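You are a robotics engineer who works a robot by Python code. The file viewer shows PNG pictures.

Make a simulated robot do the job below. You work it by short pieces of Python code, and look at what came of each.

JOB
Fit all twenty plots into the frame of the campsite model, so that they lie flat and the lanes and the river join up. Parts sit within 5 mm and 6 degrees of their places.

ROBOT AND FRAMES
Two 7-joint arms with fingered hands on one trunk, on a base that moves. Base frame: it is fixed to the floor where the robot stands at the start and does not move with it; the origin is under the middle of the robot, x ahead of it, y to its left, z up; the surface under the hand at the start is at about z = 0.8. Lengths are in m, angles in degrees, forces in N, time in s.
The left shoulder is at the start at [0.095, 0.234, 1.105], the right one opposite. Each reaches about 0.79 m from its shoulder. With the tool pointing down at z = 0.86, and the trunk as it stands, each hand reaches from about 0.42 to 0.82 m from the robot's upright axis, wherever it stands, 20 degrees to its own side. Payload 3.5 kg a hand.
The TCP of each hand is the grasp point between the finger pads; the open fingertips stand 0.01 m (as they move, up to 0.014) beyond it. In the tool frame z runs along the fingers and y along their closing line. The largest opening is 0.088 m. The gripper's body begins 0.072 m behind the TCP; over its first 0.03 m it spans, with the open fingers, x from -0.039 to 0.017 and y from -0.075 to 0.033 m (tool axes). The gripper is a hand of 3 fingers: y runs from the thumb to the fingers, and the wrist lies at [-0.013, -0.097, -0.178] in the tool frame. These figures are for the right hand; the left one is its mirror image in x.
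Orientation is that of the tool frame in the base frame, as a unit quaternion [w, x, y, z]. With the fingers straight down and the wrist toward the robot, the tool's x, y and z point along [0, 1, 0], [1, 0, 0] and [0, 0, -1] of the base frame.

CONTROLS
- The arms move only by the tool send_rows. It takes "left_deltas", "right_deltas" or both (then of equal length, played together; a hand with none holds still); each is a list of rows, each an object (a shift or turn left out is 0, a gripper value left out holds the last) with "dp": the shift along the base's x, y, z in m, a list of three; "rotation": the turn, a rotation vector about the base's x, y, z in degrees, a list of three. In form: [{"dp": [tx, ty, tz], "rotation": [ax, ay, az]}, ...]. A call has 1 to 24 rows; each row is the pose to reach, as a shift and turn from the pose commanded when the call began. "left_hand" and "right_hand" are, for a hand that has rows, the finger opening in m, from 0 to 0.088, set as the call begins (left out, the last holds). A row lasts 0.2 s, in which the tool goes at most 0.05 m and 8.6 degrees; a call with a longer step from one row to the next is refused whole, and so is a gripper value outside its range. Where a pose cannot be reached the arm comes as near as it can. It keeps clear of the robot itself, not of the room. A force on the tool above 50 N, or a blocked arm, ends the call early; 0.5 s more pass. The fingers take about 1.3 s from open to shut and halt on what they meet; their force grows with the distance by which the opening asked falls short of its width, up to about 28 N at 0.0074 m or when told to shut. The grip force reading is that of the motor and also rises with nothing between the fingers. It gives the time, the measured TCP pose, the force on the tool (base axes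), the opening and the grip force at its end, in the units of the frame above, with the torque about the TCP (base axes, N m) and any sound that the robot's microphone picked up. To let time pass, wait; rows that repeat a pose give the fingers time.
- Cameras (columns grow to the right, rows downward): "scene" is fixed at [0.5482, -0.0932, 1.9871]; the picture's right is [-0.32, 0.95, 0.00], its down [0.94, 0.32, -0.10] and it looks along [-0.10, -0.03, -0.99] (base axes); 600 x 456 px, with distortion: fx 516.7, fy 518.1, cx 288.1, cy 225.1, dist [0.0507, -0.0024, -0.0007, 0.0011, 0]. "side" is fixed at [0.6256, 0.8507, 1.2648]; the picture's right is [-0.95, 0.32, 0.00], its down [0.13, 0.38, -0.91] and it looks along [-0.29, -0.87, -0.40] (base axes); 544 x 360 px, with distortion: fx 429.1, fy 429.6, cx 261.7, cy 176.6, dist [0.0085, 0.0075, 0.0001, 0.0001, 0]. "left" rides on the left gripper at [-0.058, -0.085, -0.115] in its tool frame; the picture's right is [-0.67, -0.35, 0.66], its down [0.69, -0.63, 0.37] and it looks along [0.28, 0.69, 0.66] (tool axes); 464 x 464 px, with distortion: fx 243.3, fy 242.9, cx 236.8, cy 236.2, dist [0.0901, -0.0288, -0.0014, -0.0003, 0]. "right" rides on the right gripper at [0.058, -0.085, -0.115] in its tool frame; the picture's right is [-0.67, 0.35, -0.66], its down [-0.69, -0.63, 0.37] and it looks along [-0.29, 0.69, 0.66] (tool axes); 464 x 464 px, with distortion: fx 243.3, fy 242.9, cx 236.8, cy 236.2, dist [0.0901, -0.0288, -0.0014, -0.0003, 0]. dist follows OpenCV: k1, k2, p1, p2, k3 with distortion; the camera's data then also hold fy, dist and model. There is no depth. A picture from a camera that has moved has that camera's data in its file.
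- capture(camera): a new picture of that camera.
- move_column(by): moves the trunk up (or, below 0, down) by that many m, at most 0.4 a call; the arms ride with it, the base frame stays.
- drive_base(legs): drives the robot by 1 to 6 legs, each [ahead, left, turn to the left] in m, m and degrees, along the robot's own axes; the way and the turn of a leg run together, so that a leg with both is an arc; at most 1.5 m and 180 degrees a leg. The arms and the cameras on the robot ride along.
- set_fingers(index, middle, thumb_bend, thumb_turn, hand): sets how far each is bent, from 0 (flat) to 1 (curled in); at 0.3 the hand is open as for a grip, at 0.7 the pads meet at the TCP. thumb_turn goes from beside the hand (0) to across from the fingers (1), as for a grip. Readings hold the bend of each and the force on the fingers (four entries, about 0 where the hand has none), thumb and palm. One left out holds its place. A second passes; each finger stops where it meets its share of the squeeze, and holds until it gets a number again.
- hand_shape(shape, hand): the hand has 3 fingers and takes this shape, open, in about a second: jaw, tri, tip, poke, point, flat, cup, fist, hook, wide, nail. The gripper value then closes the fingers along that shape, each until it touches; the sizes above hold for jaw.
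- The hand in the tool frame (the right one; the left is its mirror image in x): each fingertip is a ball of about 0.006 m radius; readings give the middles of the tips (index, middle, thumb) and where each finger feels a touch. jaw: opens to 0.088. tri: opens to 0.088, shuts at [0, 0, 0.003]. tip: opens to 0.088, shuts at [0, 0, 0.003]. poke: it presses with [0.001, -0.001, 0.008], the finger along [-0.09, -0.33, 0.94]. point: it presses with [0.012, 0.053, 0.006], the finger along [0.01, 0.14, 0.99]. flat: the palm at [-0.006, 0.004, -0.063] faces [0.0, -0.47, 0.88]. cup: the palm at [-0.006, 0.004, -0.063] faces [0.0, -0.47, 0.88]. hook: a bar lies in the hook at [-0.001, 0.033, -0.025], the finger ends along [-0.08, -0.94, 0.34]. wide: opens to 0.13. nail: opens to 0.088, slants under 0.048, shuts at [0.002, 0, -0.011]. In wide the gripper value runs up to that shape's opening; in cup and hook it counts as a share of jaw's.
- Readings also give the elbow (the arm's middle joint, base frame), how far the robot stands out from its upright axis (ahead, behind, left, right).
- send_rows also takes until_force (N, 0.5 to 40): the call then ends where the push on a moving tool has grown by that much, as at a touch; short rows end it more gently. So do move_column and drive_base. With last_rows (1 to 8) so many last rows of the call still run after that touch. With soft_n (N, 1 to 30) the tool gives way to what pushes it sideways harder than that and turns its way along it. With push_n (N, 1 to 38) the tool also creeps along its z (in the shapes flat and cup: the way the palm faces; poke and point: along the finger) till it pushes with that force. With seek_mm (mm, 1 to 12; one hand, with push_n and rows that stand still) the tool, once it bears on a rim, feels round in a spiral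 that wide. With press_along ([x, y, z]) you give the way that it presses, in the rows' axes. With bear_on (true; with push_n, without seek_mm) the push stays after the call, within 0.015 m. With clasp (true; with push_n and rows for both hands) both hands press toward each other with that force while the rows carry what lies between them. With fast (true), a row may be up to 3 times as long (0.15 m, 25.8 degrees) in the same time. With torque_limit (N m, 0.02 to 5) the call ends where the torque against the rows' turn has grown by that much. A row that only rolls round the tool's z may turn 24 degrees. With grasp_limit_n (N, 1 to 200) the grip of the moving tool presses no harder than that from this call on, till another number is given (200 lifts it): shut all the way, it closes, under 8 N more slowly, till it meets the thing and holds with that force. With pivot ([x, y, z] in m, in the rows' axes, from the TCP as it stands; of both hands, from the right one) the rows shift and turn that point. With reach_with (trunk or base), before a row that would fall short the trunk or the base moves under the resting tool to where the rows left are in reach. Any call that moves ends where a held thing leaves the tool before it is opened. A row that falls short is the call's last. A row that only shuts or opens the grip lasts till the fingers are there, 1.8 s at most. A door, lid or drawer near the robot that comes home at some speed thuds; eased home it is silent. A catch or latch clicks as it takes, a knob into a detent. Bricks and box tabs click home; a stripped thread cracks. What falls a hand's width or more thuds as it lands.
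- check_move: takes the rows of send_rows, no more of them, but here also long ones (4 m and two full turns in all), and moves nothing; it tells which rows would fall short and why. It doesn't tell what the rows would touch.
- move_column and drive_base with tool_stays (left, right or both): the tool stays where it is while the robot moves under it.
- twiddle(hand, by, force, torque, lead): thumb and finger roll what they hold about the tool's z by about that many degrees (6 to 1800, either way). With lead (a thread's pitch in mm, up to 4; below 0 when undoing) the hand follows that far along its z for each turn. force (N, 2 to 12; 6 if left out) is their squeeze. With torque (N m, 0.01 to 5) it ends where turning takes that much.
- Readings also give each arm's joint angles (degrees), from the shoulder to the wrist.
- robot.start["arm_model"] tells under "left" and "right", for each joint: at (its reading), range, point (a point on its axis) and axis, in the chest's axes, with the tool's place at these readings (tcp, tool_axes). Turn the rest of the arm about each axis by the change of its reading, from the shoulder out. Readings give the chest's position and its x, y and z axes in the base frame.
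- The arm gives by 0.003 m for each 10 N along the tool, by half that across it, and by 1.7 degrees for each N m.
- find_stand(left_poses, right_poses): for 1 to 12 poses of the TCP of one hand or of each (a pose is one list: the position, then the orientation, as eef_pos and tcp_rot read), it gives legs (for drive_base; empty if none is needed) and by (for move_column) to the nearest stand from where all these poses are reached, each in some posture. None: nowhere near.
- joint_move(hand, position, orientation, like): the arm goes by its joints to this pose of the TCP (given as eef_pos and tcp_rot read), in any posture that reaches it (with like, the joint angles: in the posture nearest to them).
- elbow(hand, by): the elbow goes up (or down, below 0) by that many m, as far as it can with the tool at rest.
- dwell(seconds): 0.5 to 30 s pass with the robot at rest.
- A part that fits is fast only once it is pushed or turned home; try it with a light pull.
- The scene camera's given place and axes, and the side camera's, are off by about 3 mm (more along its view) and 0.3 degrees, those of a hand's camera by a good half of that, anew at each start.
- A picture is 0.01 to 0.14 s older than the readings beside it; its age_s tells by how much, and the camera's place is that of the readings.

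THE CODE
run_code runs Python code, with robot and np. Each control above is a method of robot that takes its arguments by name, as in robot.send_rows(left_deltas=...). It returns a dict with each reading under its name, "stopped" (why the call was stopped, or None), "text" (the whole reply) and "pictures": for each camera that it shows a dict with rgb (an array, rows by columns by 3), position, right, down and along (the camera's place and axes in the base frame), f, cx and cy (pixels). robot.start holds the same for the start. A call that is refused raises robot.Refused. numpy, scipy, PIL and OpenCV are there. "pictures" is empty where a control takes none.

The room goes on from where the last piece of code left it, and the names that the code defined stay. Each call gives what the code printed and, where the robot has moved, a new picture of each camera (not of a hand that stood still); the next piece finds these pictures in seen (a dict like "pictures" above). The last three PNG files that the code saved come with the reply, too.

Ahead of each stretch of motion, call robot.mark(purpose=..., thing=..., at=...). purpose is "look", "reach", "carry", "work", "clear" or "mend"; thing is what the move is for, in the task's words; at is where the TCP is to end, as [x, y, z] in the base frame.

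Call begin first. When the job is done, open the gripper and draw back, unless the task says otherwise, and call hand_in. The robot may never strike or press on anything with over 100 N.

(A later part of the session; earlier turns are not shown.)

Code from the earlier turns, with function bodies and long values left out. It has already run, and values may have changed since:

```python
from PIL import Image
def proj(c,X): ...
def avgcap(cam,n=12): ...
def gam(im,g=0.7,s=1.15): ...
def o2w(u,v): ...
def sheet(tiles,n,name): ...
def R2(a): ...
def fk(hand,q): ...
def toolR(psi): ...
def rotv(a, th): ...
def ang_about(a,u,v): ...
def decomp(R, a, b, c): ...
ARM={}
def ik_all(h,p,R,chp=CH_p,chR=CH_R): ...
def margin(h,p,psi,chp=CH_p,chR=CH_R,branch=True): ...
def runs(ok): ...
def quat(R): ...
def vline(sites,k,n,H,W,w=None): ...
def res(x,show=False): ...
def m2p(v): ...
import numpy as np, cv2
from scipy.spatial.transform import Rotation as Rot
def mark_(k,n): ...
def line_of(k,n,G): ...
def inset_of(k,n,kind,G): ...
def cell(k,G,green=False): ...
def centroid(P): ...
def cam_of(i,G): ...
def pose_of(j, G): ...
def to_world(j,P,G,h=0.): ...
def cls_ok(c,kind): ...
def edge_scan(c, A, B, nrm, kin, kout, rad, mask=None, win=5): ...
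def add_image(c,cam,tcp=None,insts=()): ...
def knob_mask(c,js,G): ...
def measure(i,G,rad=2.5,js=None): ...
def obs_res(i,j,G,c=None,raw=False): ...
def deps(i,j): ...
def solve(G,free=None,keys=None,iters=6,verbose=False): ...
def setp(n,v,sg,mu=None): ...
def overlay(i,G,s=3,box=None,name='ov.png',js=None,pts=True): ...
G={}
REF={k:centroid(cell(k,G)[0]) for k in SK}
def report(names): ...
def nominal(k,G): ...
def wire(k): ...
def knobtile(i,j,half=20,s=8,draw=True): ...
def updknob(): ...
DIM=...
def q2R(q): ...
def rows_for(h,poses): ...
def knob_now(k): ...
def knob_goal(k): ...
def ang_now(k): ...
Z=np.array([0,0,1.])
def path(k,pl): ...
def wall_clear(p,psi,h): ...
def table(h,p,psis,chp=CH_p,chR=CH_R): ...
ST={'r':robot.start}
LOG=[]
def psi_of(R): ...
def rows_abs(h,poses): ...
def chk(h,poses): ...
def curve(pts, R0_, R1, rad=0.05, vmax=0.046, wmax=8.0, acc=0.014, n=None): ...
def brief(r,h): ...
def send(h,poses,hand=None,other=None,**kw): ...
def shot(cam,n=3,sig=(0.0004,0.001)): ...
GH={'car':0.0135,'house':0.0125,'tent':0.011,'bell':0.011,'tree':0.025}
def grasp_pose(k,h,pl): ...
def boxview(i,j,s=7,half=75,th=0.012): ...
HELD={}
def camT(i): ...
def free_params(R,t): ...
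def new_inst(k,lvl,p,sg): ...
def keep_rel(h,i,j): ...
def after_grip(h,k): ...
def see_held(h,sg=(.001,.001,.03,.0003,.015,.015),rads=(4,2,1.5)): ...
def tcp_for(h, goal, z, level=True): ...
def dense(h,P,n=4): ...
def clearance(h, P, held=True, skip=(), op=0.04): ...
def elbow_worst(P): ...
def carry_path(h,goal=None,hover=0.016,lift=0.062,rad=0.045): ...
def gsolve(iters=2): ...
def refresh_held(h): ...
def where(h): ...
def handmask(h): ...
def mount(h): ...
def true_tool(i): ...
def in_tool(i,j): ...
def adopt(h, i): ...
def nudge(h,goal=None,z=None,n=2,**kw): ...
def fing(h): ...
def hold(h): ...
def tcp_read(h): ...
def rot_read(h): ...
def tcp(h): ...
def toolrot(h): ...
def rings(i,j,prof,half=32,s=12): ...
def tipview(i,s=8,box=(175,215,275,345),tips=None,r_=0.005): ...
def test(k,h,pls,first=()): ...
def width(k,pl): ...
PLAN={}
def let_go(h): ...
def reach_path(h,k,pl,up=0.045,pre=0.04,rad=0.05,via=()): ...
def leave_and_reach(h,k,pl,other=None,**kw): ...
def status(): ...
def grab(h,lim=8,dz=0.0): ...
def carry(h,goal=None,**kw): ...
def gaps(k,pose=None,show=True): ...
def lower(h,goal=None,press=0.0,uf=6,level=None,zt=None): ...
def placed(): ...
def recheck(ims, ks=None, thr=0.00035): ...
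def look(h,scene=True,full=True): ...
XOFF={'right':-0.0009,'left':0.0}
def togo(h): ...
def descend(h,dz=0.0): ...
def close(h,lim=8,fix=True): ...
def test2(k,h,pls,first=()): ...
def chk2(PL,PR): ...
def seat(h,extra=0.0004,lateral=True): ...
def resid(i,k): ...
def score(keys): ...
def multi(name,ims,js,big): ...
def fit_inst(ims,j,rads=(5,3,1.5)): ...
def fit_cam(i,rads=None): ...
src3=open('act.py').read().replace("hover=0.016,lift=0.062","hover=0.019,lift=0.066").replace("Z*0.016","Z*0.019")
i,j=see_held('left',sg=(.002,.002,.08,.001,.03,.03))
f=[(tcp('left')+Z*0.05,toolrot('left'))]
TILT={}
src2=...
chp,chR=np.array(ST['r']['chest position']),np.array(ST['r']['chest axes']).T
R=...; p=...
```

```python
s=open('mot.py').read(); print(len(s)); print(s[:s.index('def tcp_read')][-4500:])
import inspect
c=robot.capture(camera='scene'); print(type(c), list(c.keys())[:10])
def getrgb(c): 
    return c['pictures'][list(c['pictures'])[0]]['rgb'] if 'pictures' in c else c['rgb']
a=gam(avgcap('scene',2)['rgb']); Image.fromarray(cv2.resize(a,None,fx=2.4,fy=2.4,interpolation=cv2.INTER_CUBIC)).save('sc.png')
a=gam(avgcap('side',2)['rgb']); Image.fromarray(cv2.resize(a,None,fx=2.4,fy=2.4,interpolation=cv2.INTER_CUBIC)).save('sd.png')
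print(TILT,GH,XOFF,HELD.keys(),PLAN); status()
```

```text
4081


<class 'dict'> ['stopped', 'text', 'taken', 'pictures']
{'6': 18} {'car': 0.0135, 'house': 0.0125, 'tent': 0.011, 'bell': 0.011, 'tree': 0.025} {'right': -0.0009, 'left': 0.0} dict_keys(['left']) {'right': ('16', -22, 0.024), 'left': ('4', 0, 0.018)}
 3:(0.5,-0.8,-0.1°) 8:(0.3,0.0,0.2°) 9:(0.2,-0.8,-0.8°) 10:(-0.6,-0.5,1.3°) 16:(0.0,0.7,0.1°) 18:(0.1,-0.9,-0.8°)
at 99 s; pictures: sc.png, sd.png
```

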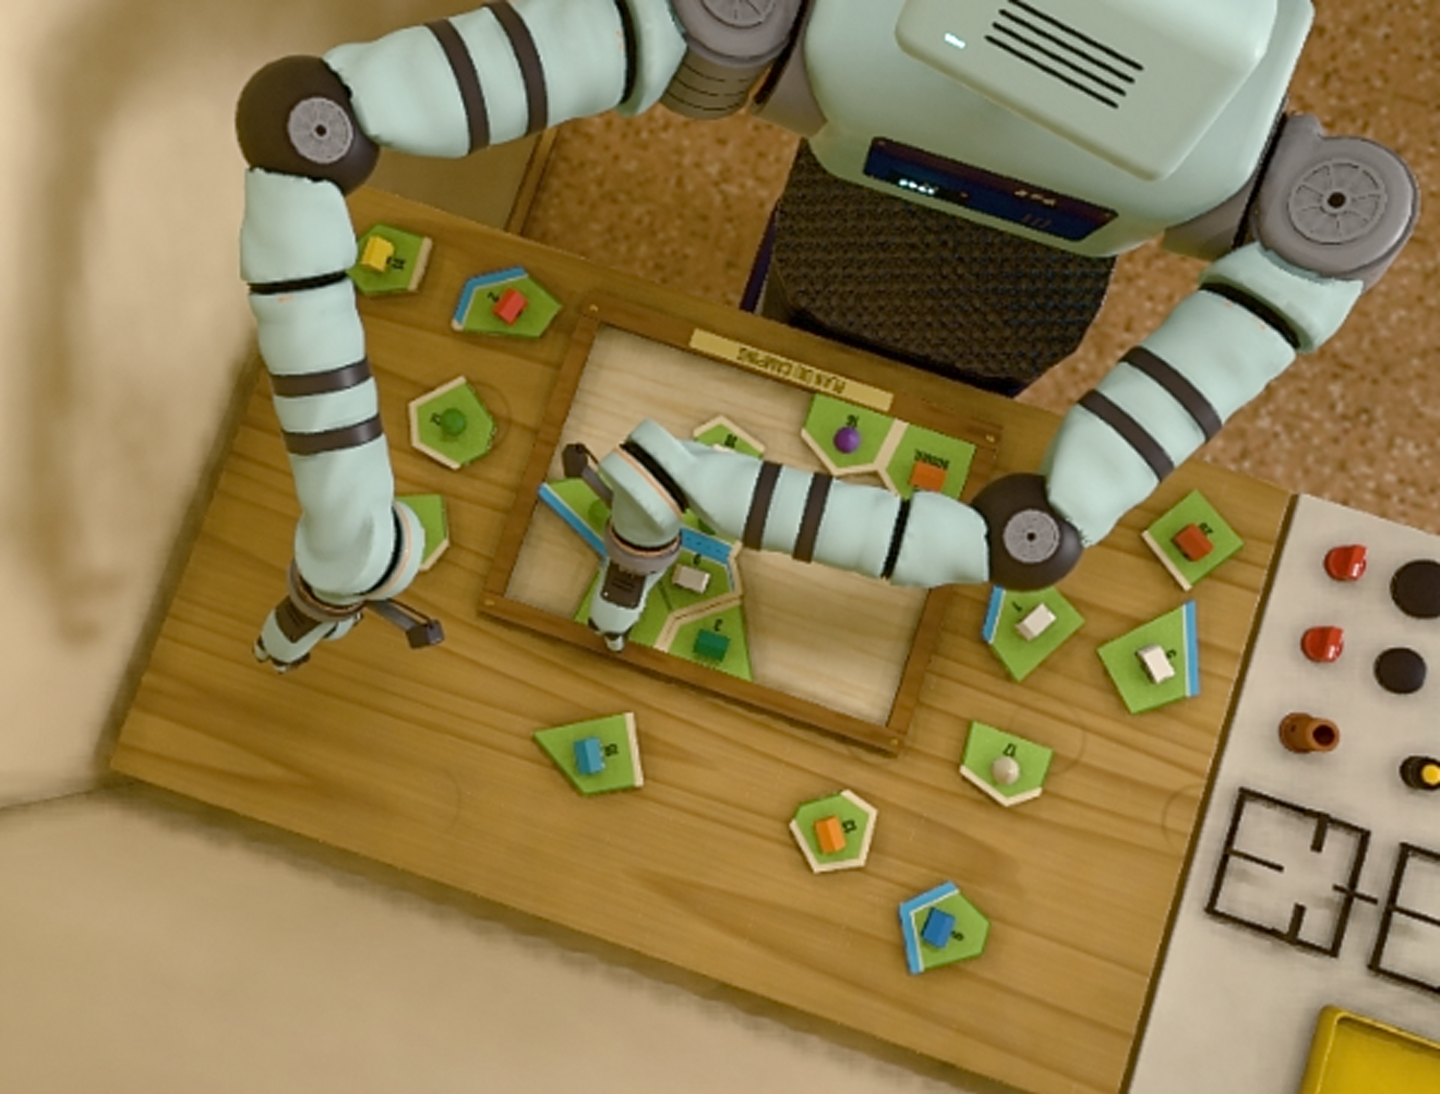

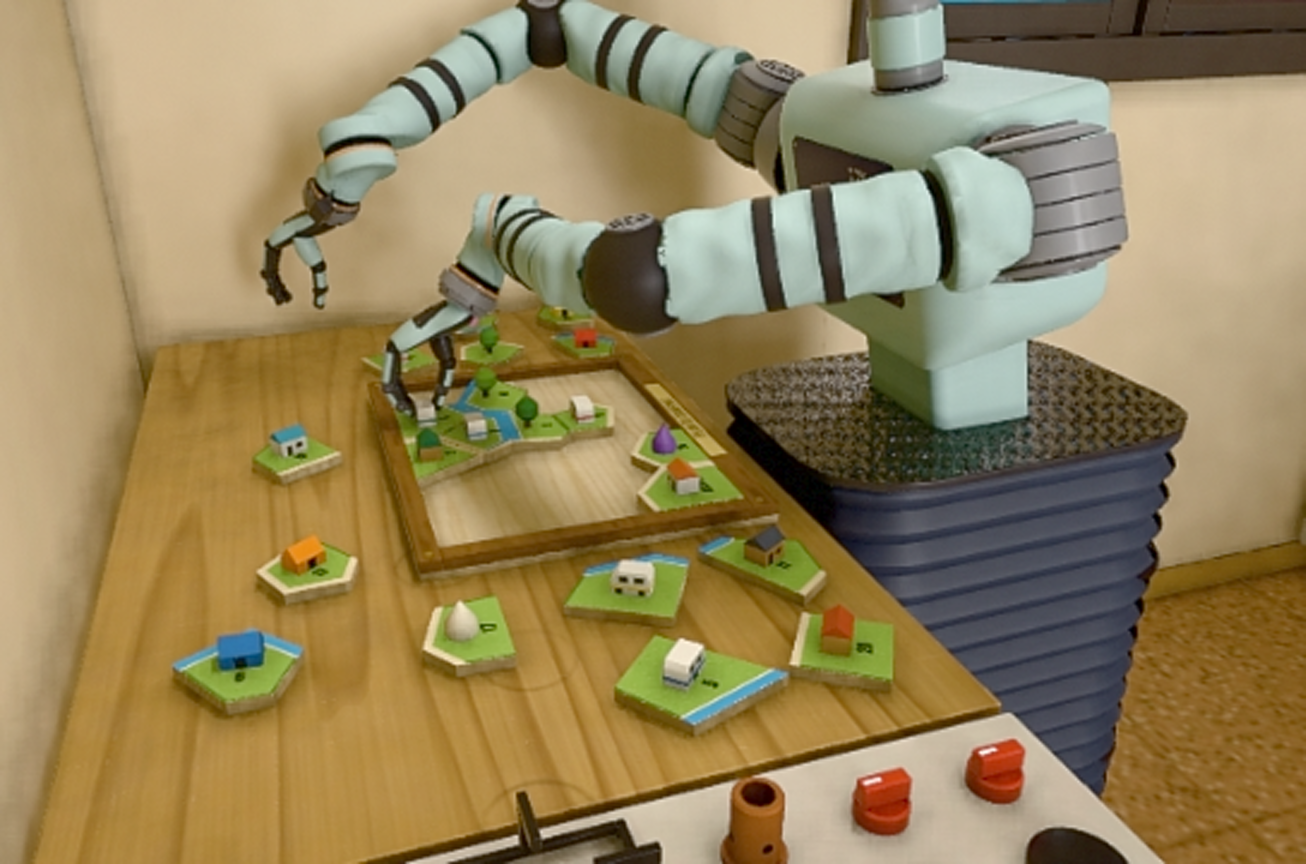

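```python
GH.update({'car':0.012,'house':0.0115,'tent':0.0098,'bell':0.0098,'tree':0.024})
s=open('mot.py').read().replace("GH={'car':0.0135,'house':0.0125,'tent':0.011,'bell':0.011,'tree':0.025}","GH={'car':0.012,'house':0.0115,'tent':0.0098,'bell':0.0098,'tree':0.024}"); open('mot.py','w').write(s)
print(ST['r']['left_fingertips'],ST['r']['left_finger forces'])
for L in LOG[-14:]: print(L['clock'],L['left_finger_gap'],L['left_fingertips'])
for t in (8,10,12,14,16):
    TILT['6']=t; p,R=grasp_pose('6','left',0)
    P,_,_=reach_path('left','6',0)
    tips=p+np.array([(-0.005,0.017,0.003),(0.009,0.017,0.003),(0,-0.017,0.003)])@R.T
    w=p+R@[0.013,-0.097,-0.178]
    print(t,p.round(4),((tips[:,2]-G['zt'][0])*1000).round(1),np.linalg.norm(w-[0.095,0.234,1.105]).round(3),len(P),chk('left',P+[(p,R)]))
```

```text
[[-0.0047, 0.0121, 0.0034], [0.0097, 0.0123, 0.0032], [0.0002, -0.0135, 0.0017]] [4.6, 2.5, 0.0, 0.1, 7.2, 0.1]
69.1 0.088 [[-0.0055, 0.0493, 0.0014], [0.0093, 0.0498, 0.0028], [0.0, -0.0501, 0.0014]]
74.1 0.0382 [[-0.0049, 0.0248, 0.0031], [0.009, 0.0236, 0.0031], [-0.0001, -0.0252, 0.0023]]
75.4 0.0382 [[-0.0049, 0.0248, 0.0031], [0.009, 0.0236, 0.0031], [-0.0001, -0.0252, 0.0023]]
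77.0 0.0194 [[-0.0061, 0.0128, 0.002], [0.0083, 0.0143, 0.0027], [0.0003, -0.0175, 0.0021]]
81.4 0.0178 [[-0.0047, 0.0122, 0.0036], [0.0083, 0.0143, 0.0027], [0.0006, -0.0171, 0.0012]]
82.9 0.0167 [[-0.0047, 0.0122, 0.0036], [0.0095, 0.0123, 0.0026], [0.001, -0.0184, 0.0025]]
83.7 0.0168 [[-0.0047, 0.0122, 0.0036], [0.0095, 0.0123, 0.0026], [0.001, -0.0184, 0.0025]]
89.3 0.0317 [[-0.0052, 0.0229, 0.0025], [0.0083, 0.0226, 0.0031], [0.0001, -0.0247, 0.003]]
90.3 0.0317 [[-0.0052, 0.0229, 0.0025], [0.0083, 0.0226, 0.0031], [0.0001, -0.0247, 0.003]]
91.7 0.0153 [[-0.005, 0.0131, 0.0032], [0.0097, 0.0123, 0.0032], [-0.0002, -0.0131, 0.0014]]
96.0 0.0137 [[-0.0047, 0.0121, 0.0034], [0.0097, 0.0123, 0.0032], [0.0002, -0.0135, 0.0017]]
97.4 0.0137 [[-0.0047, 0.0121, 0.0034], [0.0097, 0.0123, 0.0032], [0.0002, -0.0135, 0.0017]]
98.1 0.0137 [[-0.0047, 0.0121, 0.0034], [0.0097, 0.0123, 0.0032], [0.0002, -0.0135, 0.0017]]
98.8 0.0137 [[-0.0047, 0.0121, 0.0034], [0.0097, 0.0123, 0.0032], [0.0002, -0.0135, 0.0017]]
8 [0.6913 0.1872 0.8234] [5.9 7.8 6.6] 0.604 17 left hand would fall short: row 15, 16, 17, 18 (row 15: the arm is stretched; short by 0.007 m and 1.0 degrees; the last pose is in reach with the trunk moved by -0.1 m; with reach_with the robot looks for a place from which the rows are in reach)
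10 [0.6913 0.1872 0.8234] [5.7 8.1 6.6] 0.598 17 left hand would fall short: row 16, 17, 18 (row 16: the arm is stretched; short by 0.008 m and 0.0 degrees; the last pose is in reach with the trunk moved by -0.1 m; with reach_with the robot looks for a place from which the rows are in reach)
12 [0.6913 0.1872 0.8233] [5.5 8.4 6.5] 0.592 17 left hand would fall short: row 18 (row 18: the arm is stretched; short by 0.01 m and 0.0 degrees; the last pose is in reach with the trunk moved by -0.1 m; with reach_with the robot looks for a place from which the rows are in reach)
14 [0.6913 0.1872 0.8233] [5.3 8.7 6.5] 0.587 17 every row is in reach
16 [0.6913 0.1872 0.8232] [5.1 8.9 6.4] 0.581 17 every row is in reach
at 99 s; pictures: scene, side
```

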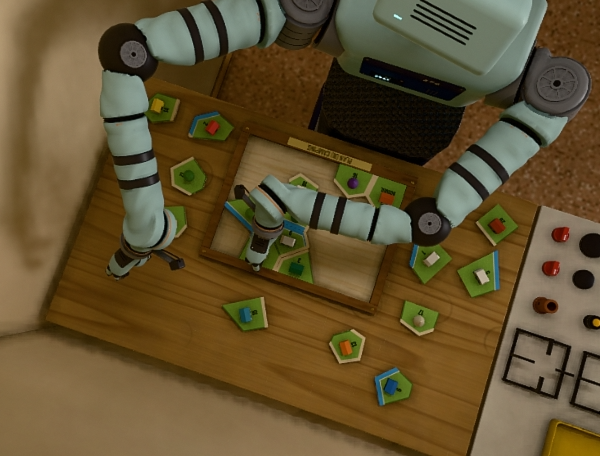

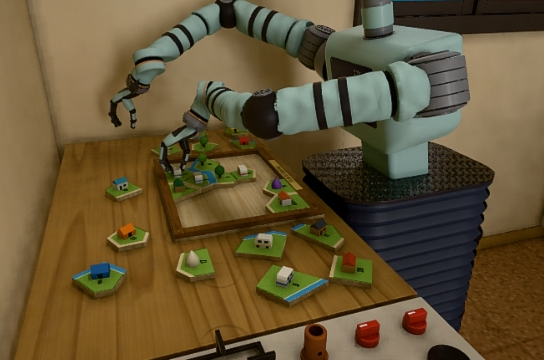

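```python
TILT['6']=15.5; GH['tent']=0.0108
r=leave_and_reach('left','6',0)
ims=look('left'); togo('left')
overlay(ims[0],G,2.5,None,'ov.png')
```

```text
17 every row is in reach (0.0271, '3') 
t=104.8 stopped: None | left [0.6906, 0.1896, 0.8481] psi -94.67 err [-2.2  1.   2.7] [ 0.05 -0.02  0.25] F [0.5, -0.2, -0.7] gap 0.0372 grip 0.1 q [80, 37, -47, 38, 129, -86, -69] elb [0.375, 0.3264, 1.0381] out 0.524 {}
  cam 55 corr [ 1.6 -1.8 -0.1 -0.4  1.5  0.8] sd [0.06 0.05 0.09 0.38 0.79 0.4 ] n 34 rms 0.16
 3:(0.4,-0.5,-0.1°) 4:(0.4,0.4,0.1°) 8:(0.3,-0.1,0.2°) 9:(0.1,-0.8,-0.7°) 10:(-0.6,-0.6,1.3°) 16:(0.1,0.6,0.1°) 18:(0.1,-0.9,-0.8°)
  to go (tool axes, mm) [-4.7  1.4 23.8] turn [ 0.3  0.2 -0.3]
at 105 s; pictures: scene, left, side, ov.png
```

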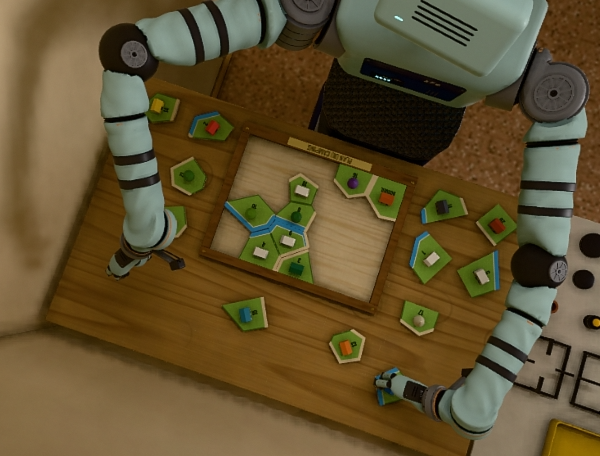

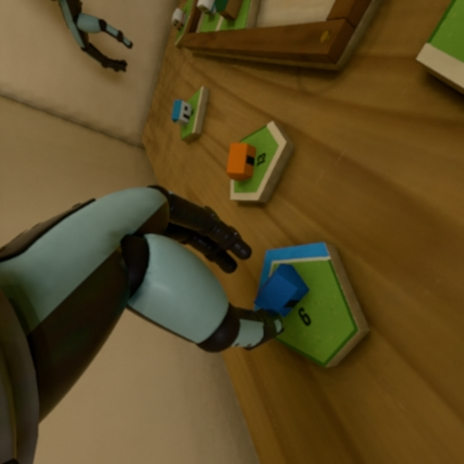

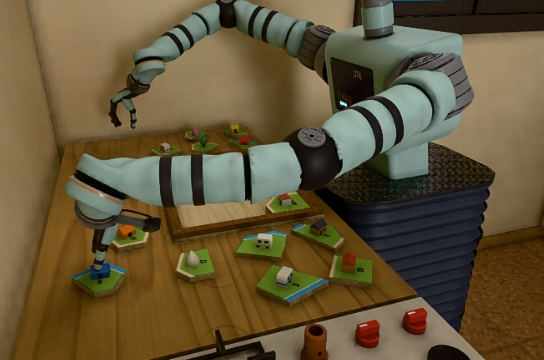

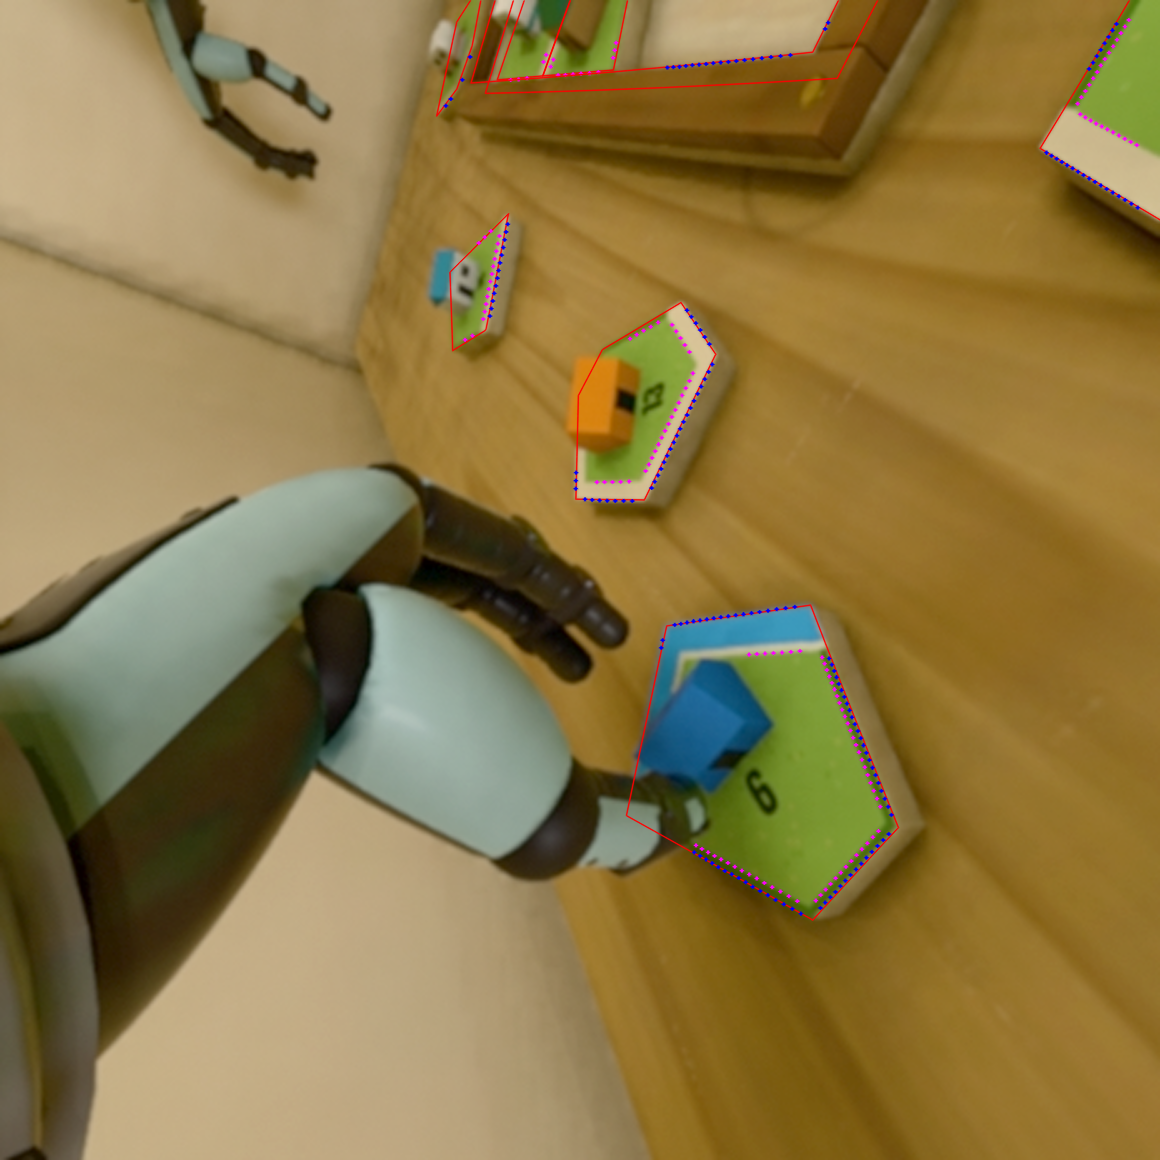

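```python
p,R=grasp_pose('6','left',0); print(chk('left',[(p,R)]))
d=descend('left')
print((tcp('left')-p)*1000)
```

```text
every row is in reach
t=105.8 stopped: None | left [0.6948, 0.1876, 0.8237] psi -95.11 err [0.4 0.6 2.5] [-0.04  0.12  0.07] F [-0.3, 0.7, 0.8] gap 0.0372 grip 0.1 q [80, 33, -47, 30, 128, -86, -74] elb [0.3775, 0.3042, 1.0337] out 0.525 {}
  cam 57 corr [ 1.4 -0.4  0.9  0.1 -0.1  1.1] sd [0.05 0.05 0.08 0.37 1.03 0.46] n 27 rms 0.16
  to go (tool axes, mm) [-1.4 -0.2  0. ] turn [ 0.  -0.2  0.1]
[ 1.33569339 -0.33247909  0.38261791]
at 106 s; pictures: scene, left, side
```

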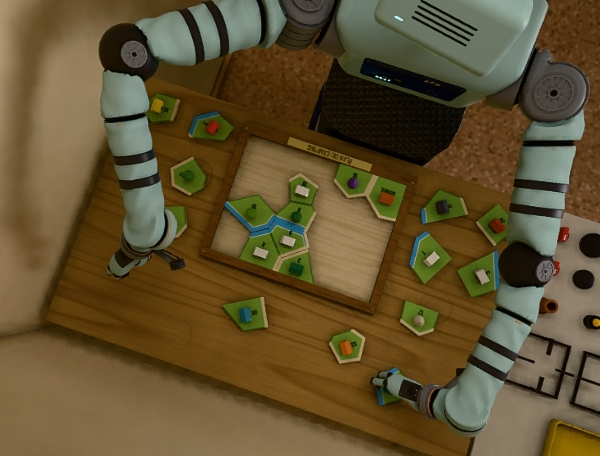

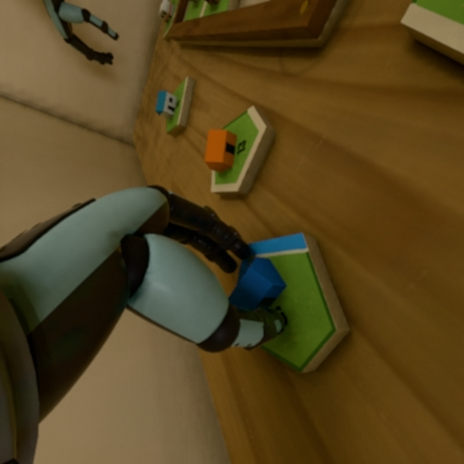

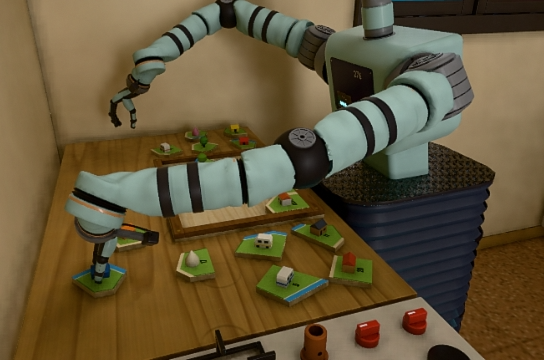

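```python
i,j=close('left')
overlay(i,G,4,(180,180,400,420),'ov.png')
P=carry_path('left'); print(len(P),chk('left',P+[(P[-1][0]-Z*0.019,P[-1][1])]),clearance('left',P,op=0.022))
```

```text
t=107.2 stopped: None | left [0.6911, 0.1862, 0.8237] psi -95.12 err [-2.  -1.2  2.8] [-0.18  0.28 -0.05] F [-0.3, -1.2, 3.2] gap 0.0166 grip 7.9 q [79, 34, -47, 32, 128, -86, -73] elb [0.3741, 0.3104, 1.0296] out 0.525 {}
  fingers [4.9, 0.2, 0.1, 0.0, 2.0, 0.0] [[-0.004, 0.0112, 0.0045], [0.0099, 0.011, 0.0035], [0.0, -0.0216, 0.0033]] [[-0.0075, 0.0097, 0.0091], [0.0087, 0.0059, 0.0037], [0.0, -0.0155, 0.0037]]
  cam 58 corr [ 0.7 -0.7  0.5  0.3 -0.1  0.2] sd [0.09 0.14 0.16 0.56 0.95 0.6 ] n 21 rms 0.15
  held 6 moved [0.1 2.3] turn 0.87 dz -0.16 tilt [ 0.24 -0.02] sd [0.13 0.12 3.36 0.13 6.2  4.46] n 8 rms 0.11 knob in tool [-0.3 -5.6 12.2]
18 every row is in reach (0.0456, '13')
at 107 s; pictures: scene, left, side, ov.png
```

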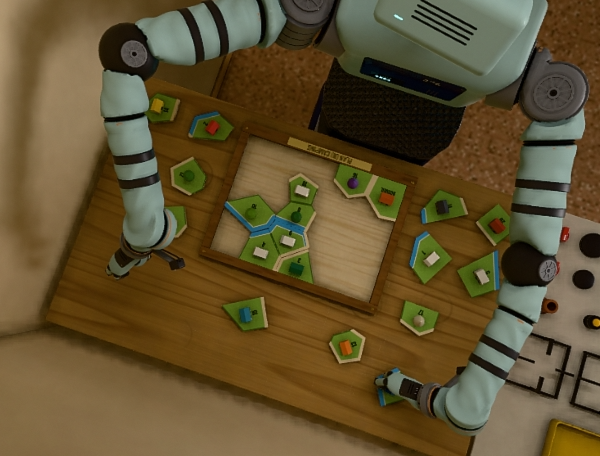

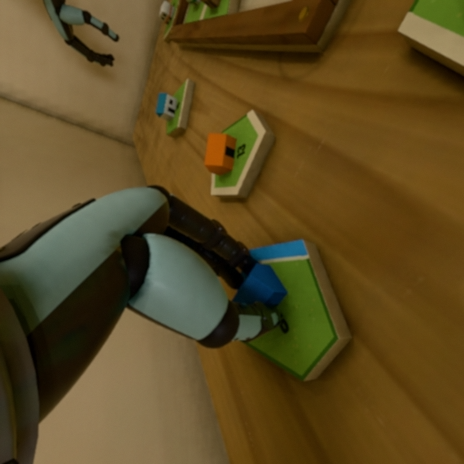

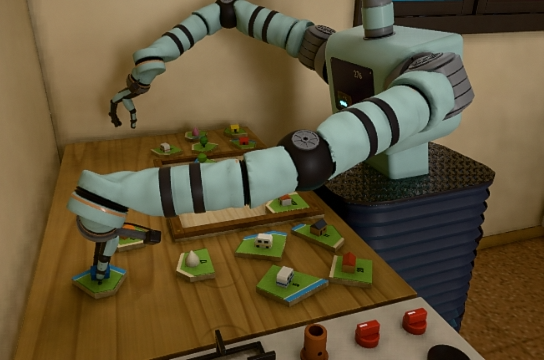

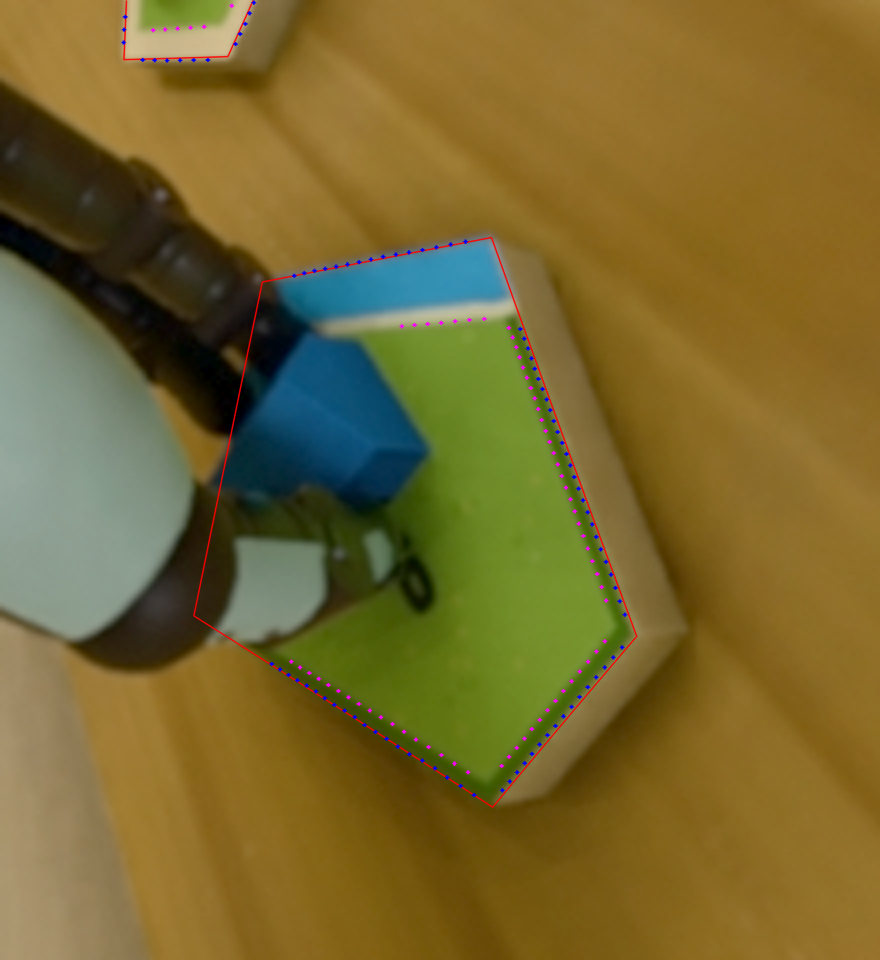

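```python
P=carry_path('left'); robot.mark(purpose='carry',thing='plot 6',at=(P[-1][0]-Z*0.019).round(4).tolist())
a,Ra=tcp('left'),toolrot('left')
r=send('left',[(a+Z*0.0008,Ra),(a+Z*0.0014,Ra),(a+Z*0.0018,Ra)]); fing('left')
i,j=see_held('left',sg=(.002,.002,.08,.0015,.04,.04),rads=(5,3,1.5)); print((in_tool(i,j)*1000).round(1))
```

```text
t=108.0 stopped: None | left [0.6909, 0.1874, 0.8236] psi -95.11 err [-2.2  0.   0.9] [-0.06  0.28 -0.04] F [-0.7, -0.4, 0.3] gap 0.0151 grip 5.3 q [79, 34, -47, 32, 128, -86, -73] elb [0.376, 0.3105, 1.0323] out 0.524 {}
  fingers [5.6, 2.5, 0.0, 0.0, 6.5, 0.0] [[-0.005, 0.0099, 0.0043], [0.0099, 0.011, 0.0035], [0.0002, -0.0205, 0.0019]] [[-0.0055, 0.0074, 0.005], [0.0099, 0.0068, 0.004], [0.0003, -0.0153, 0.0022]]
  cam 59 corr [ 1.   0.2 -0.2  1.5  0.2  0.9] sd [0.1  0.17 0.17 0.56 1.14 0.64] n 20 rms 0.16
  held 6 slip [-0.5 -0.7 -7.9  0.3  2.8  1.2] sd [0.16 0.15 3.29 0.15 7.81 5.15] n 8 rms 0.10
  off goal xy [255.82 187.42] yaw -94.60 above seat -8.23 tilt [0.47 0.1 ]
[-0.7 -4.8 11.7]
at 108 s; pictures: scene, side
```

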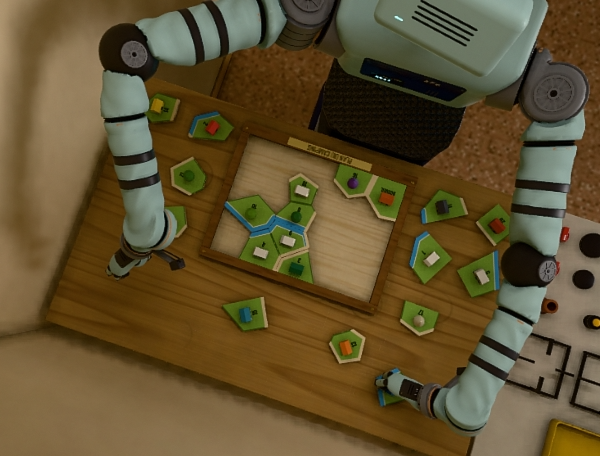

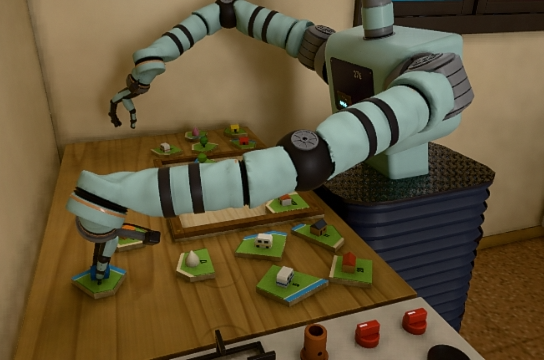

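```python
i,j=carry('left'); print((in_tool(i,j)*1000).round(1))
overlay(i,G,2.5,None,'ov.png')
```

```text
18 (0.0454, '13')  every row is in reach
t=112.8 stopped: None | left [0.4486, 0.011, 0.8521] psi -0.70 err [-1.8  1.1  2.2] [-0.13  0.3  -0.23] F [-0.9, -1.5, -0.1] gap 0.0153 grip 5.9 q [101, 29, -90, 114, 95, -122, 144] elb [0.3949, 0.2521, 1.1128] out 0.526 {}
  fingers [4.3, 1.5, 0.0, 0.1, 5.6, 0.0] [[-0.0051, 0.0104, 0.0039], [0.0093, 0.0103, 0.0024], [-0.001, -0.0192, 0.0019]] [[-0.0052, 0.0076, 0.0027], [0.0074, 0.006, 0.0046], [-0.0013, -0.0149, 0.0029]]
  cam 60 corr [-1.4 -0.7  1.7  0.6  2.5  3.6] sd [0.08 0.06 0.07 0.52 0.62 0.49] n 27 rms 0.18
  held 6 slip [   0.2   -1.8   35.6   -0.5 -183.3   57.1] sd [0.19 0.23 3.63 0.2  4.69 6.16] n 8 rms 0.25
  off goal xy [ 0.05 -2.05] yaw 1.90 above seat 20.10 tilt [-10.45   4.13]
 3:(0.4,-0.4,-0.1°) 4:(0.3,-0.0,-0.2°) 8:(0.3,-0.1,0.2°) 9:(0.1,-0.6,-0.6°) 10:(-0.6,-0.6,1.3°) 16:(0.1,0.6,0.1°) 18:(0.1,-1.0,-0.8°)
  off goal xy [-0.04 -1.96] yaw 1.94 above seat 20.19 tilt [-10.56   4.16]
  gaps 6 {}
[-2.8 -4.9 12.7]
at 113 s; pictures: scene, left, side, ov.png
```

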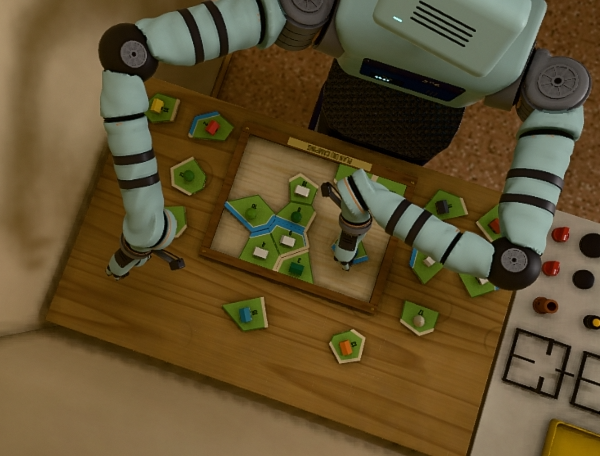

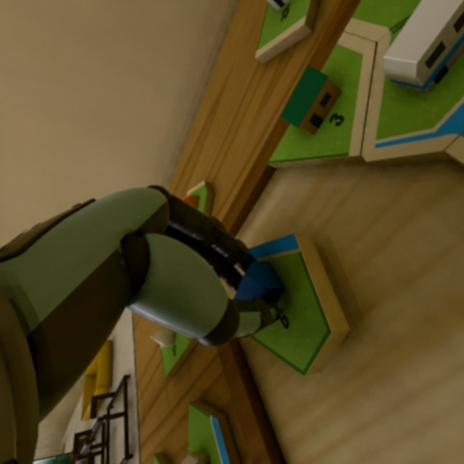

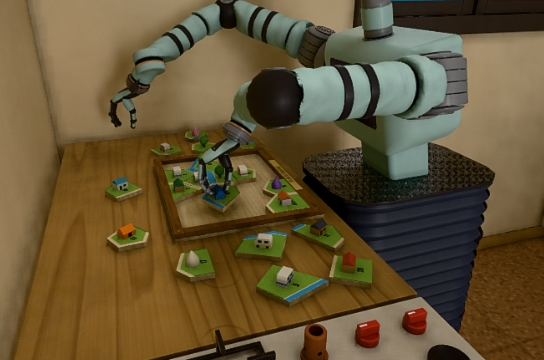

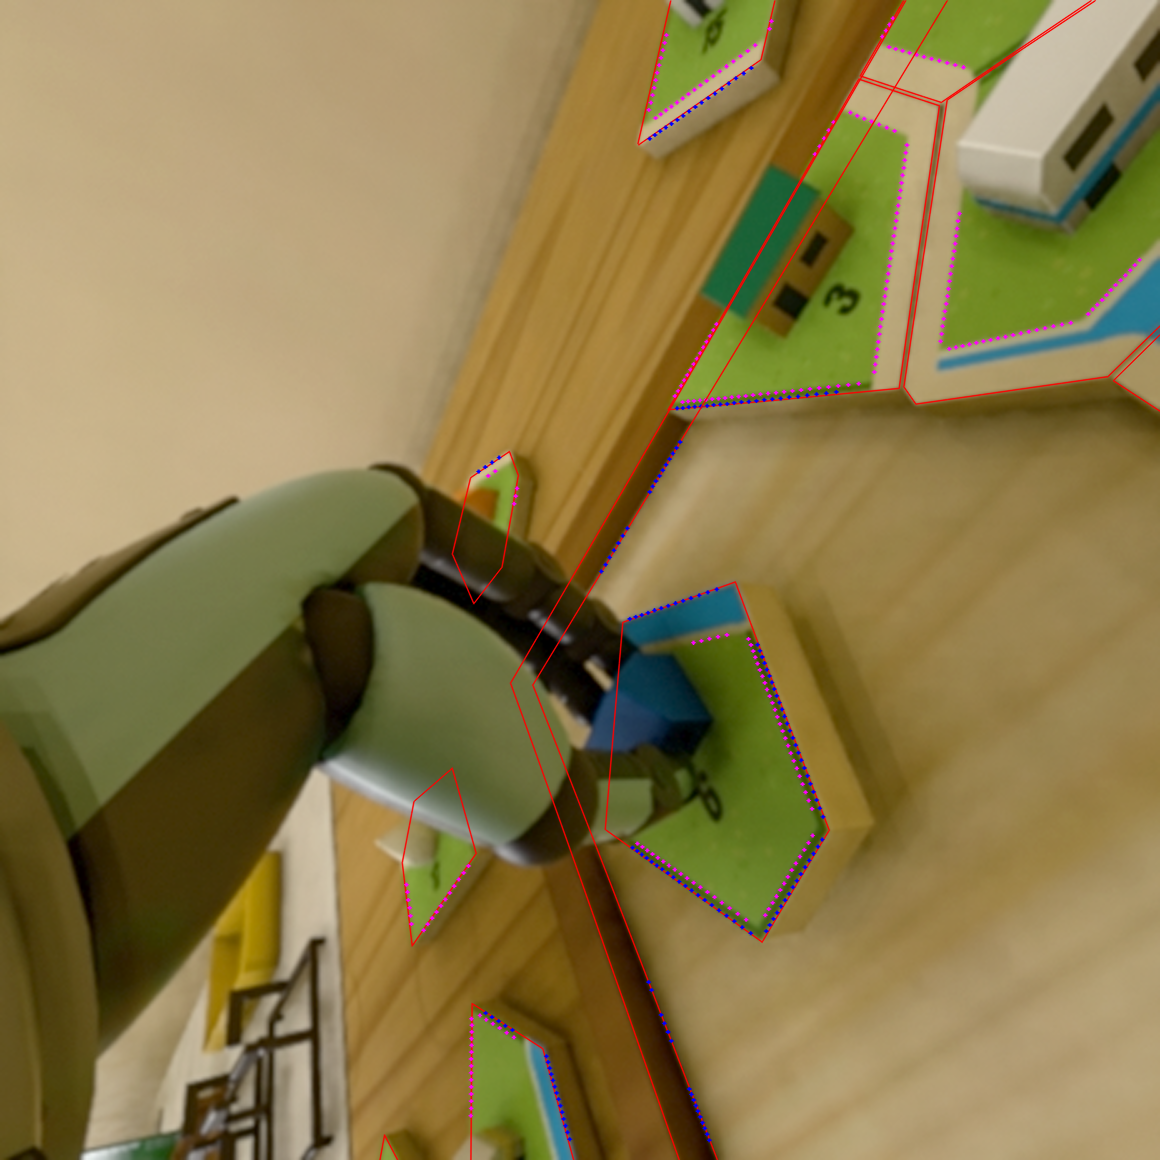

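```python
i2=shot('side',3); j=HELD['left']['j']; print(fit_inst([i,i2],j,(3,2,1.5))); keep_rel('left',i,j); where('left')
c=cam_of(i2,G); u=proj(c,to_world(j,REF['6'],G))[0].astype(int)
overlay(i2,G,8,(u[0]-60,u[1]-50,u[0]+60,u[1]+40),'ov.png')
p,R=tcp_for('left',nominal('6',G),G['zp'][0]+0.012,level=True); print(p,R[:,2],chk('left',[(p,R),(p-Z*0.0125,R)]))
print(robot.start['arm_model']['left'].keys() if isinstance(robot.start['arm_model']['left'],dict) else '')
print([ (j_['range']) for j_ in robot.start['arm_model']['left']['joints']] if 'joints' in robot.start['arm_model']['left'] else robot.start['arm_model']['left'])
```

```text
(array([0.00017045, 0.00020721, 0.00356083, 0.00017281, 0.00456099,
       0.00597789]), 10, np.float64(0.3160570852364558))
  off goal xy [-0.2  -2.18] yaw 1.98 above seat 20.46 tilt [-10.66   4.28]
[0.4474012  0.00960654 0.8451622 ] [ 0.08271688  0.43798327 -0.89516958] every row is in reach
dict_keys(['at', 'range', 'point', 'axis', 'slides', 'tcp', 'tool_axes'])
{'at': [98.12, 84.73, -45.78, 125.33, 124.92, -114.18, 102.6], 'range': [[-66.0, 170.0], [-23.0, 147.0], [-147.0, 147.0], [2.0, 144.0], [-164.0, 164.0], [-164.0, 164.0], [-172.0, 172.0]], 'point': [[0.0359, 0.1727, 0.0007], [0.0555, 0.2333, 0.0225], [0.0896, 0.3117, 0.0519], [0.1851, 0.4801, 0.14], [0.2247, 0.4096, 0.1917], [0.2703, 0.2339, 0.2612], [0.3119, 0.234, 0.2252]], 'axis': [[0.0011, -0.9553, -0.2958], [-0.1446, -0.2928, 0.9452], [-0.377, -0.8668, -0.3263], [0.7416, -0.0715, -0.667], [-0.2346, 0.9038, -0.3579], [-0.9312, 0.188, -0.3123], [-0.7566, -0.0005, 0.6539]], 'slides': [False, False, False, False, False, False, False], 'tcp': [0.4025, 0.2213, 0.1078], 'tool_axes': [[-0.0009, 1.0, -0.0003], [0.9776, 0.0009, 0.2107], [0.2107, -0.0001, -0.9776]]}
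at 113 s; pictures: scene, side, ov.png
```

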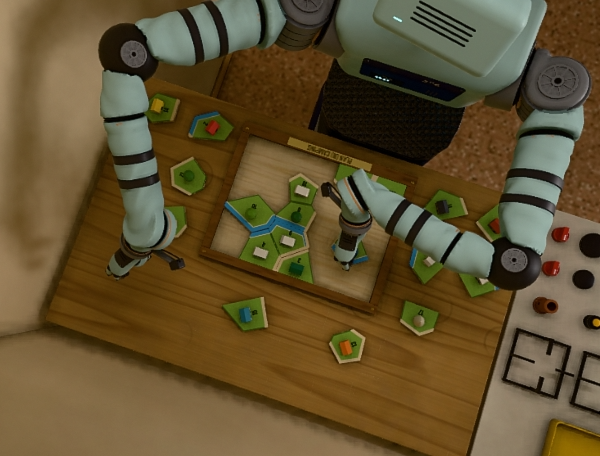

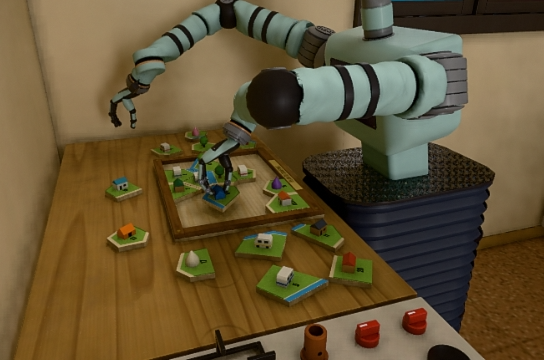

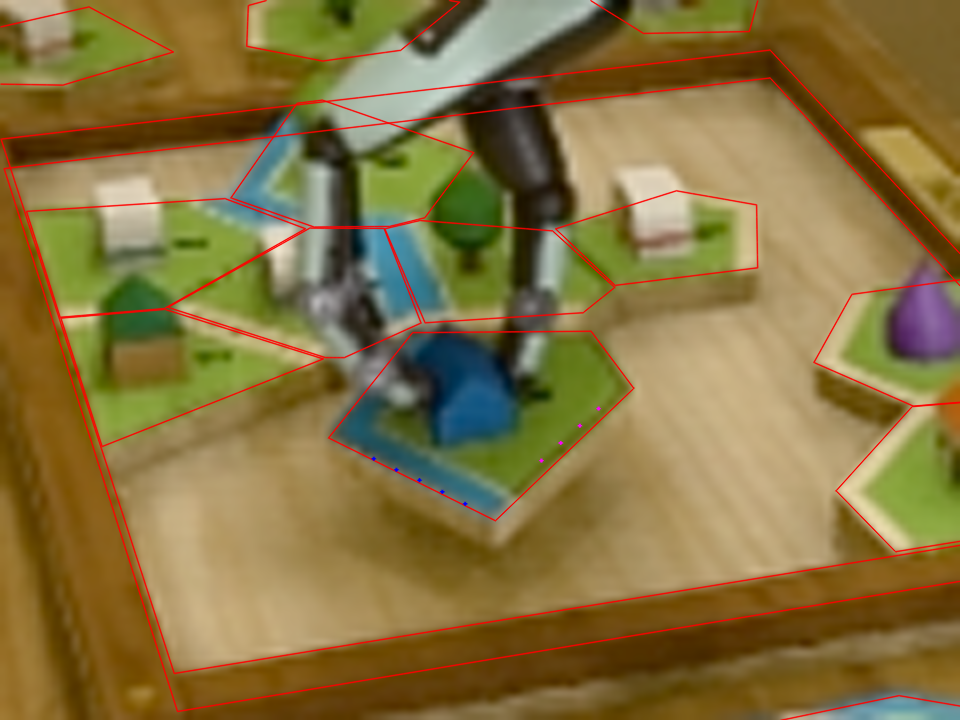

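```python
def level_to(h,above=0.004,n=5,goal=None,**kw):
    k=HELD[h]['k']; goal=nominal(k,G) if goal is None else goal
    p,R=tcp_for(h,goal,G['zp'][0]+above,level=True); a,Ra=tcp(h),toolrot(h); rv=Rot.from_matrix(R@Ra.T).as_rotvec()
    P=[]
    for t in np.linspace(0,1,n+1)[1:]:
        u=min(1,t*1.25); u=u*u*(3-2*u); w=t*t*(3-2*t)
        P.append((np.array([*(a[:2]+(p[:2]-a[:2])*u),a[2]+(p[2]-a[2])*w]),Rot.from_rotvec(rv*u).as_matrix()@Ra))
    r=send(h,P,**kw); fing(h)
    i,j=see_held(h,sg=(.002,.002,.08,.0015,.06,.06),rads=(6,3,1.5)); recheck([i]); gaps(k); return i,j
i,j=level_to('left'); print((in_tool(i,j)*1000).round(1))
overlay(i,G,2.5,None,'ov.png')
```

```text
t=114.1 stopped: None | left [0.4491, 0.0093, 0.8368] psi -2.92 err [-0.5 -0.1  2.6] [-0.15  0.22 -0.08] F [0.2, -1.0, -0.5] gap 0.0154 grip 5.9 q [104, 21, -97, 109, 98, -129, 148] elb [0.396, 0.2067, 1.112] out 0.525 {}
  fingers [3.9, 1.7, 0.1, 0.0, 5.5, 0.1] [[-0.0051, 0.0104, 0.0039], [0.0093, 0.0103, 0.0024], [0.0009, -0.0193, 0.0013]] [[-0.0046, 0.0067, 0.0035], [0.0078, 0.0059, 0.0055], [0.0003, -0.0143, 0.0037]]
  cam 62 corr [-0.8  0.3 -0.1 -0.3  1.   0.9] sd [0.11 0.05 0.07 0.47 0.56 0.57] n 25 rms 0.16
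  held 6 slip [ -0.1   1.  -41.7   0.1 -13.8  26.6] sd [0.19 0.23 3.62 0.14 3.87 6.03] n 8 rms 0.14
  off goal xy [1.07 1.08] yaw -2.34 above seat 3.43 tilt [-0.95  1.46]
  gaps 6 {}
[-2.3 -5.1 12.7]
at 114 s; pictures: scene, left, side, ov.png
```

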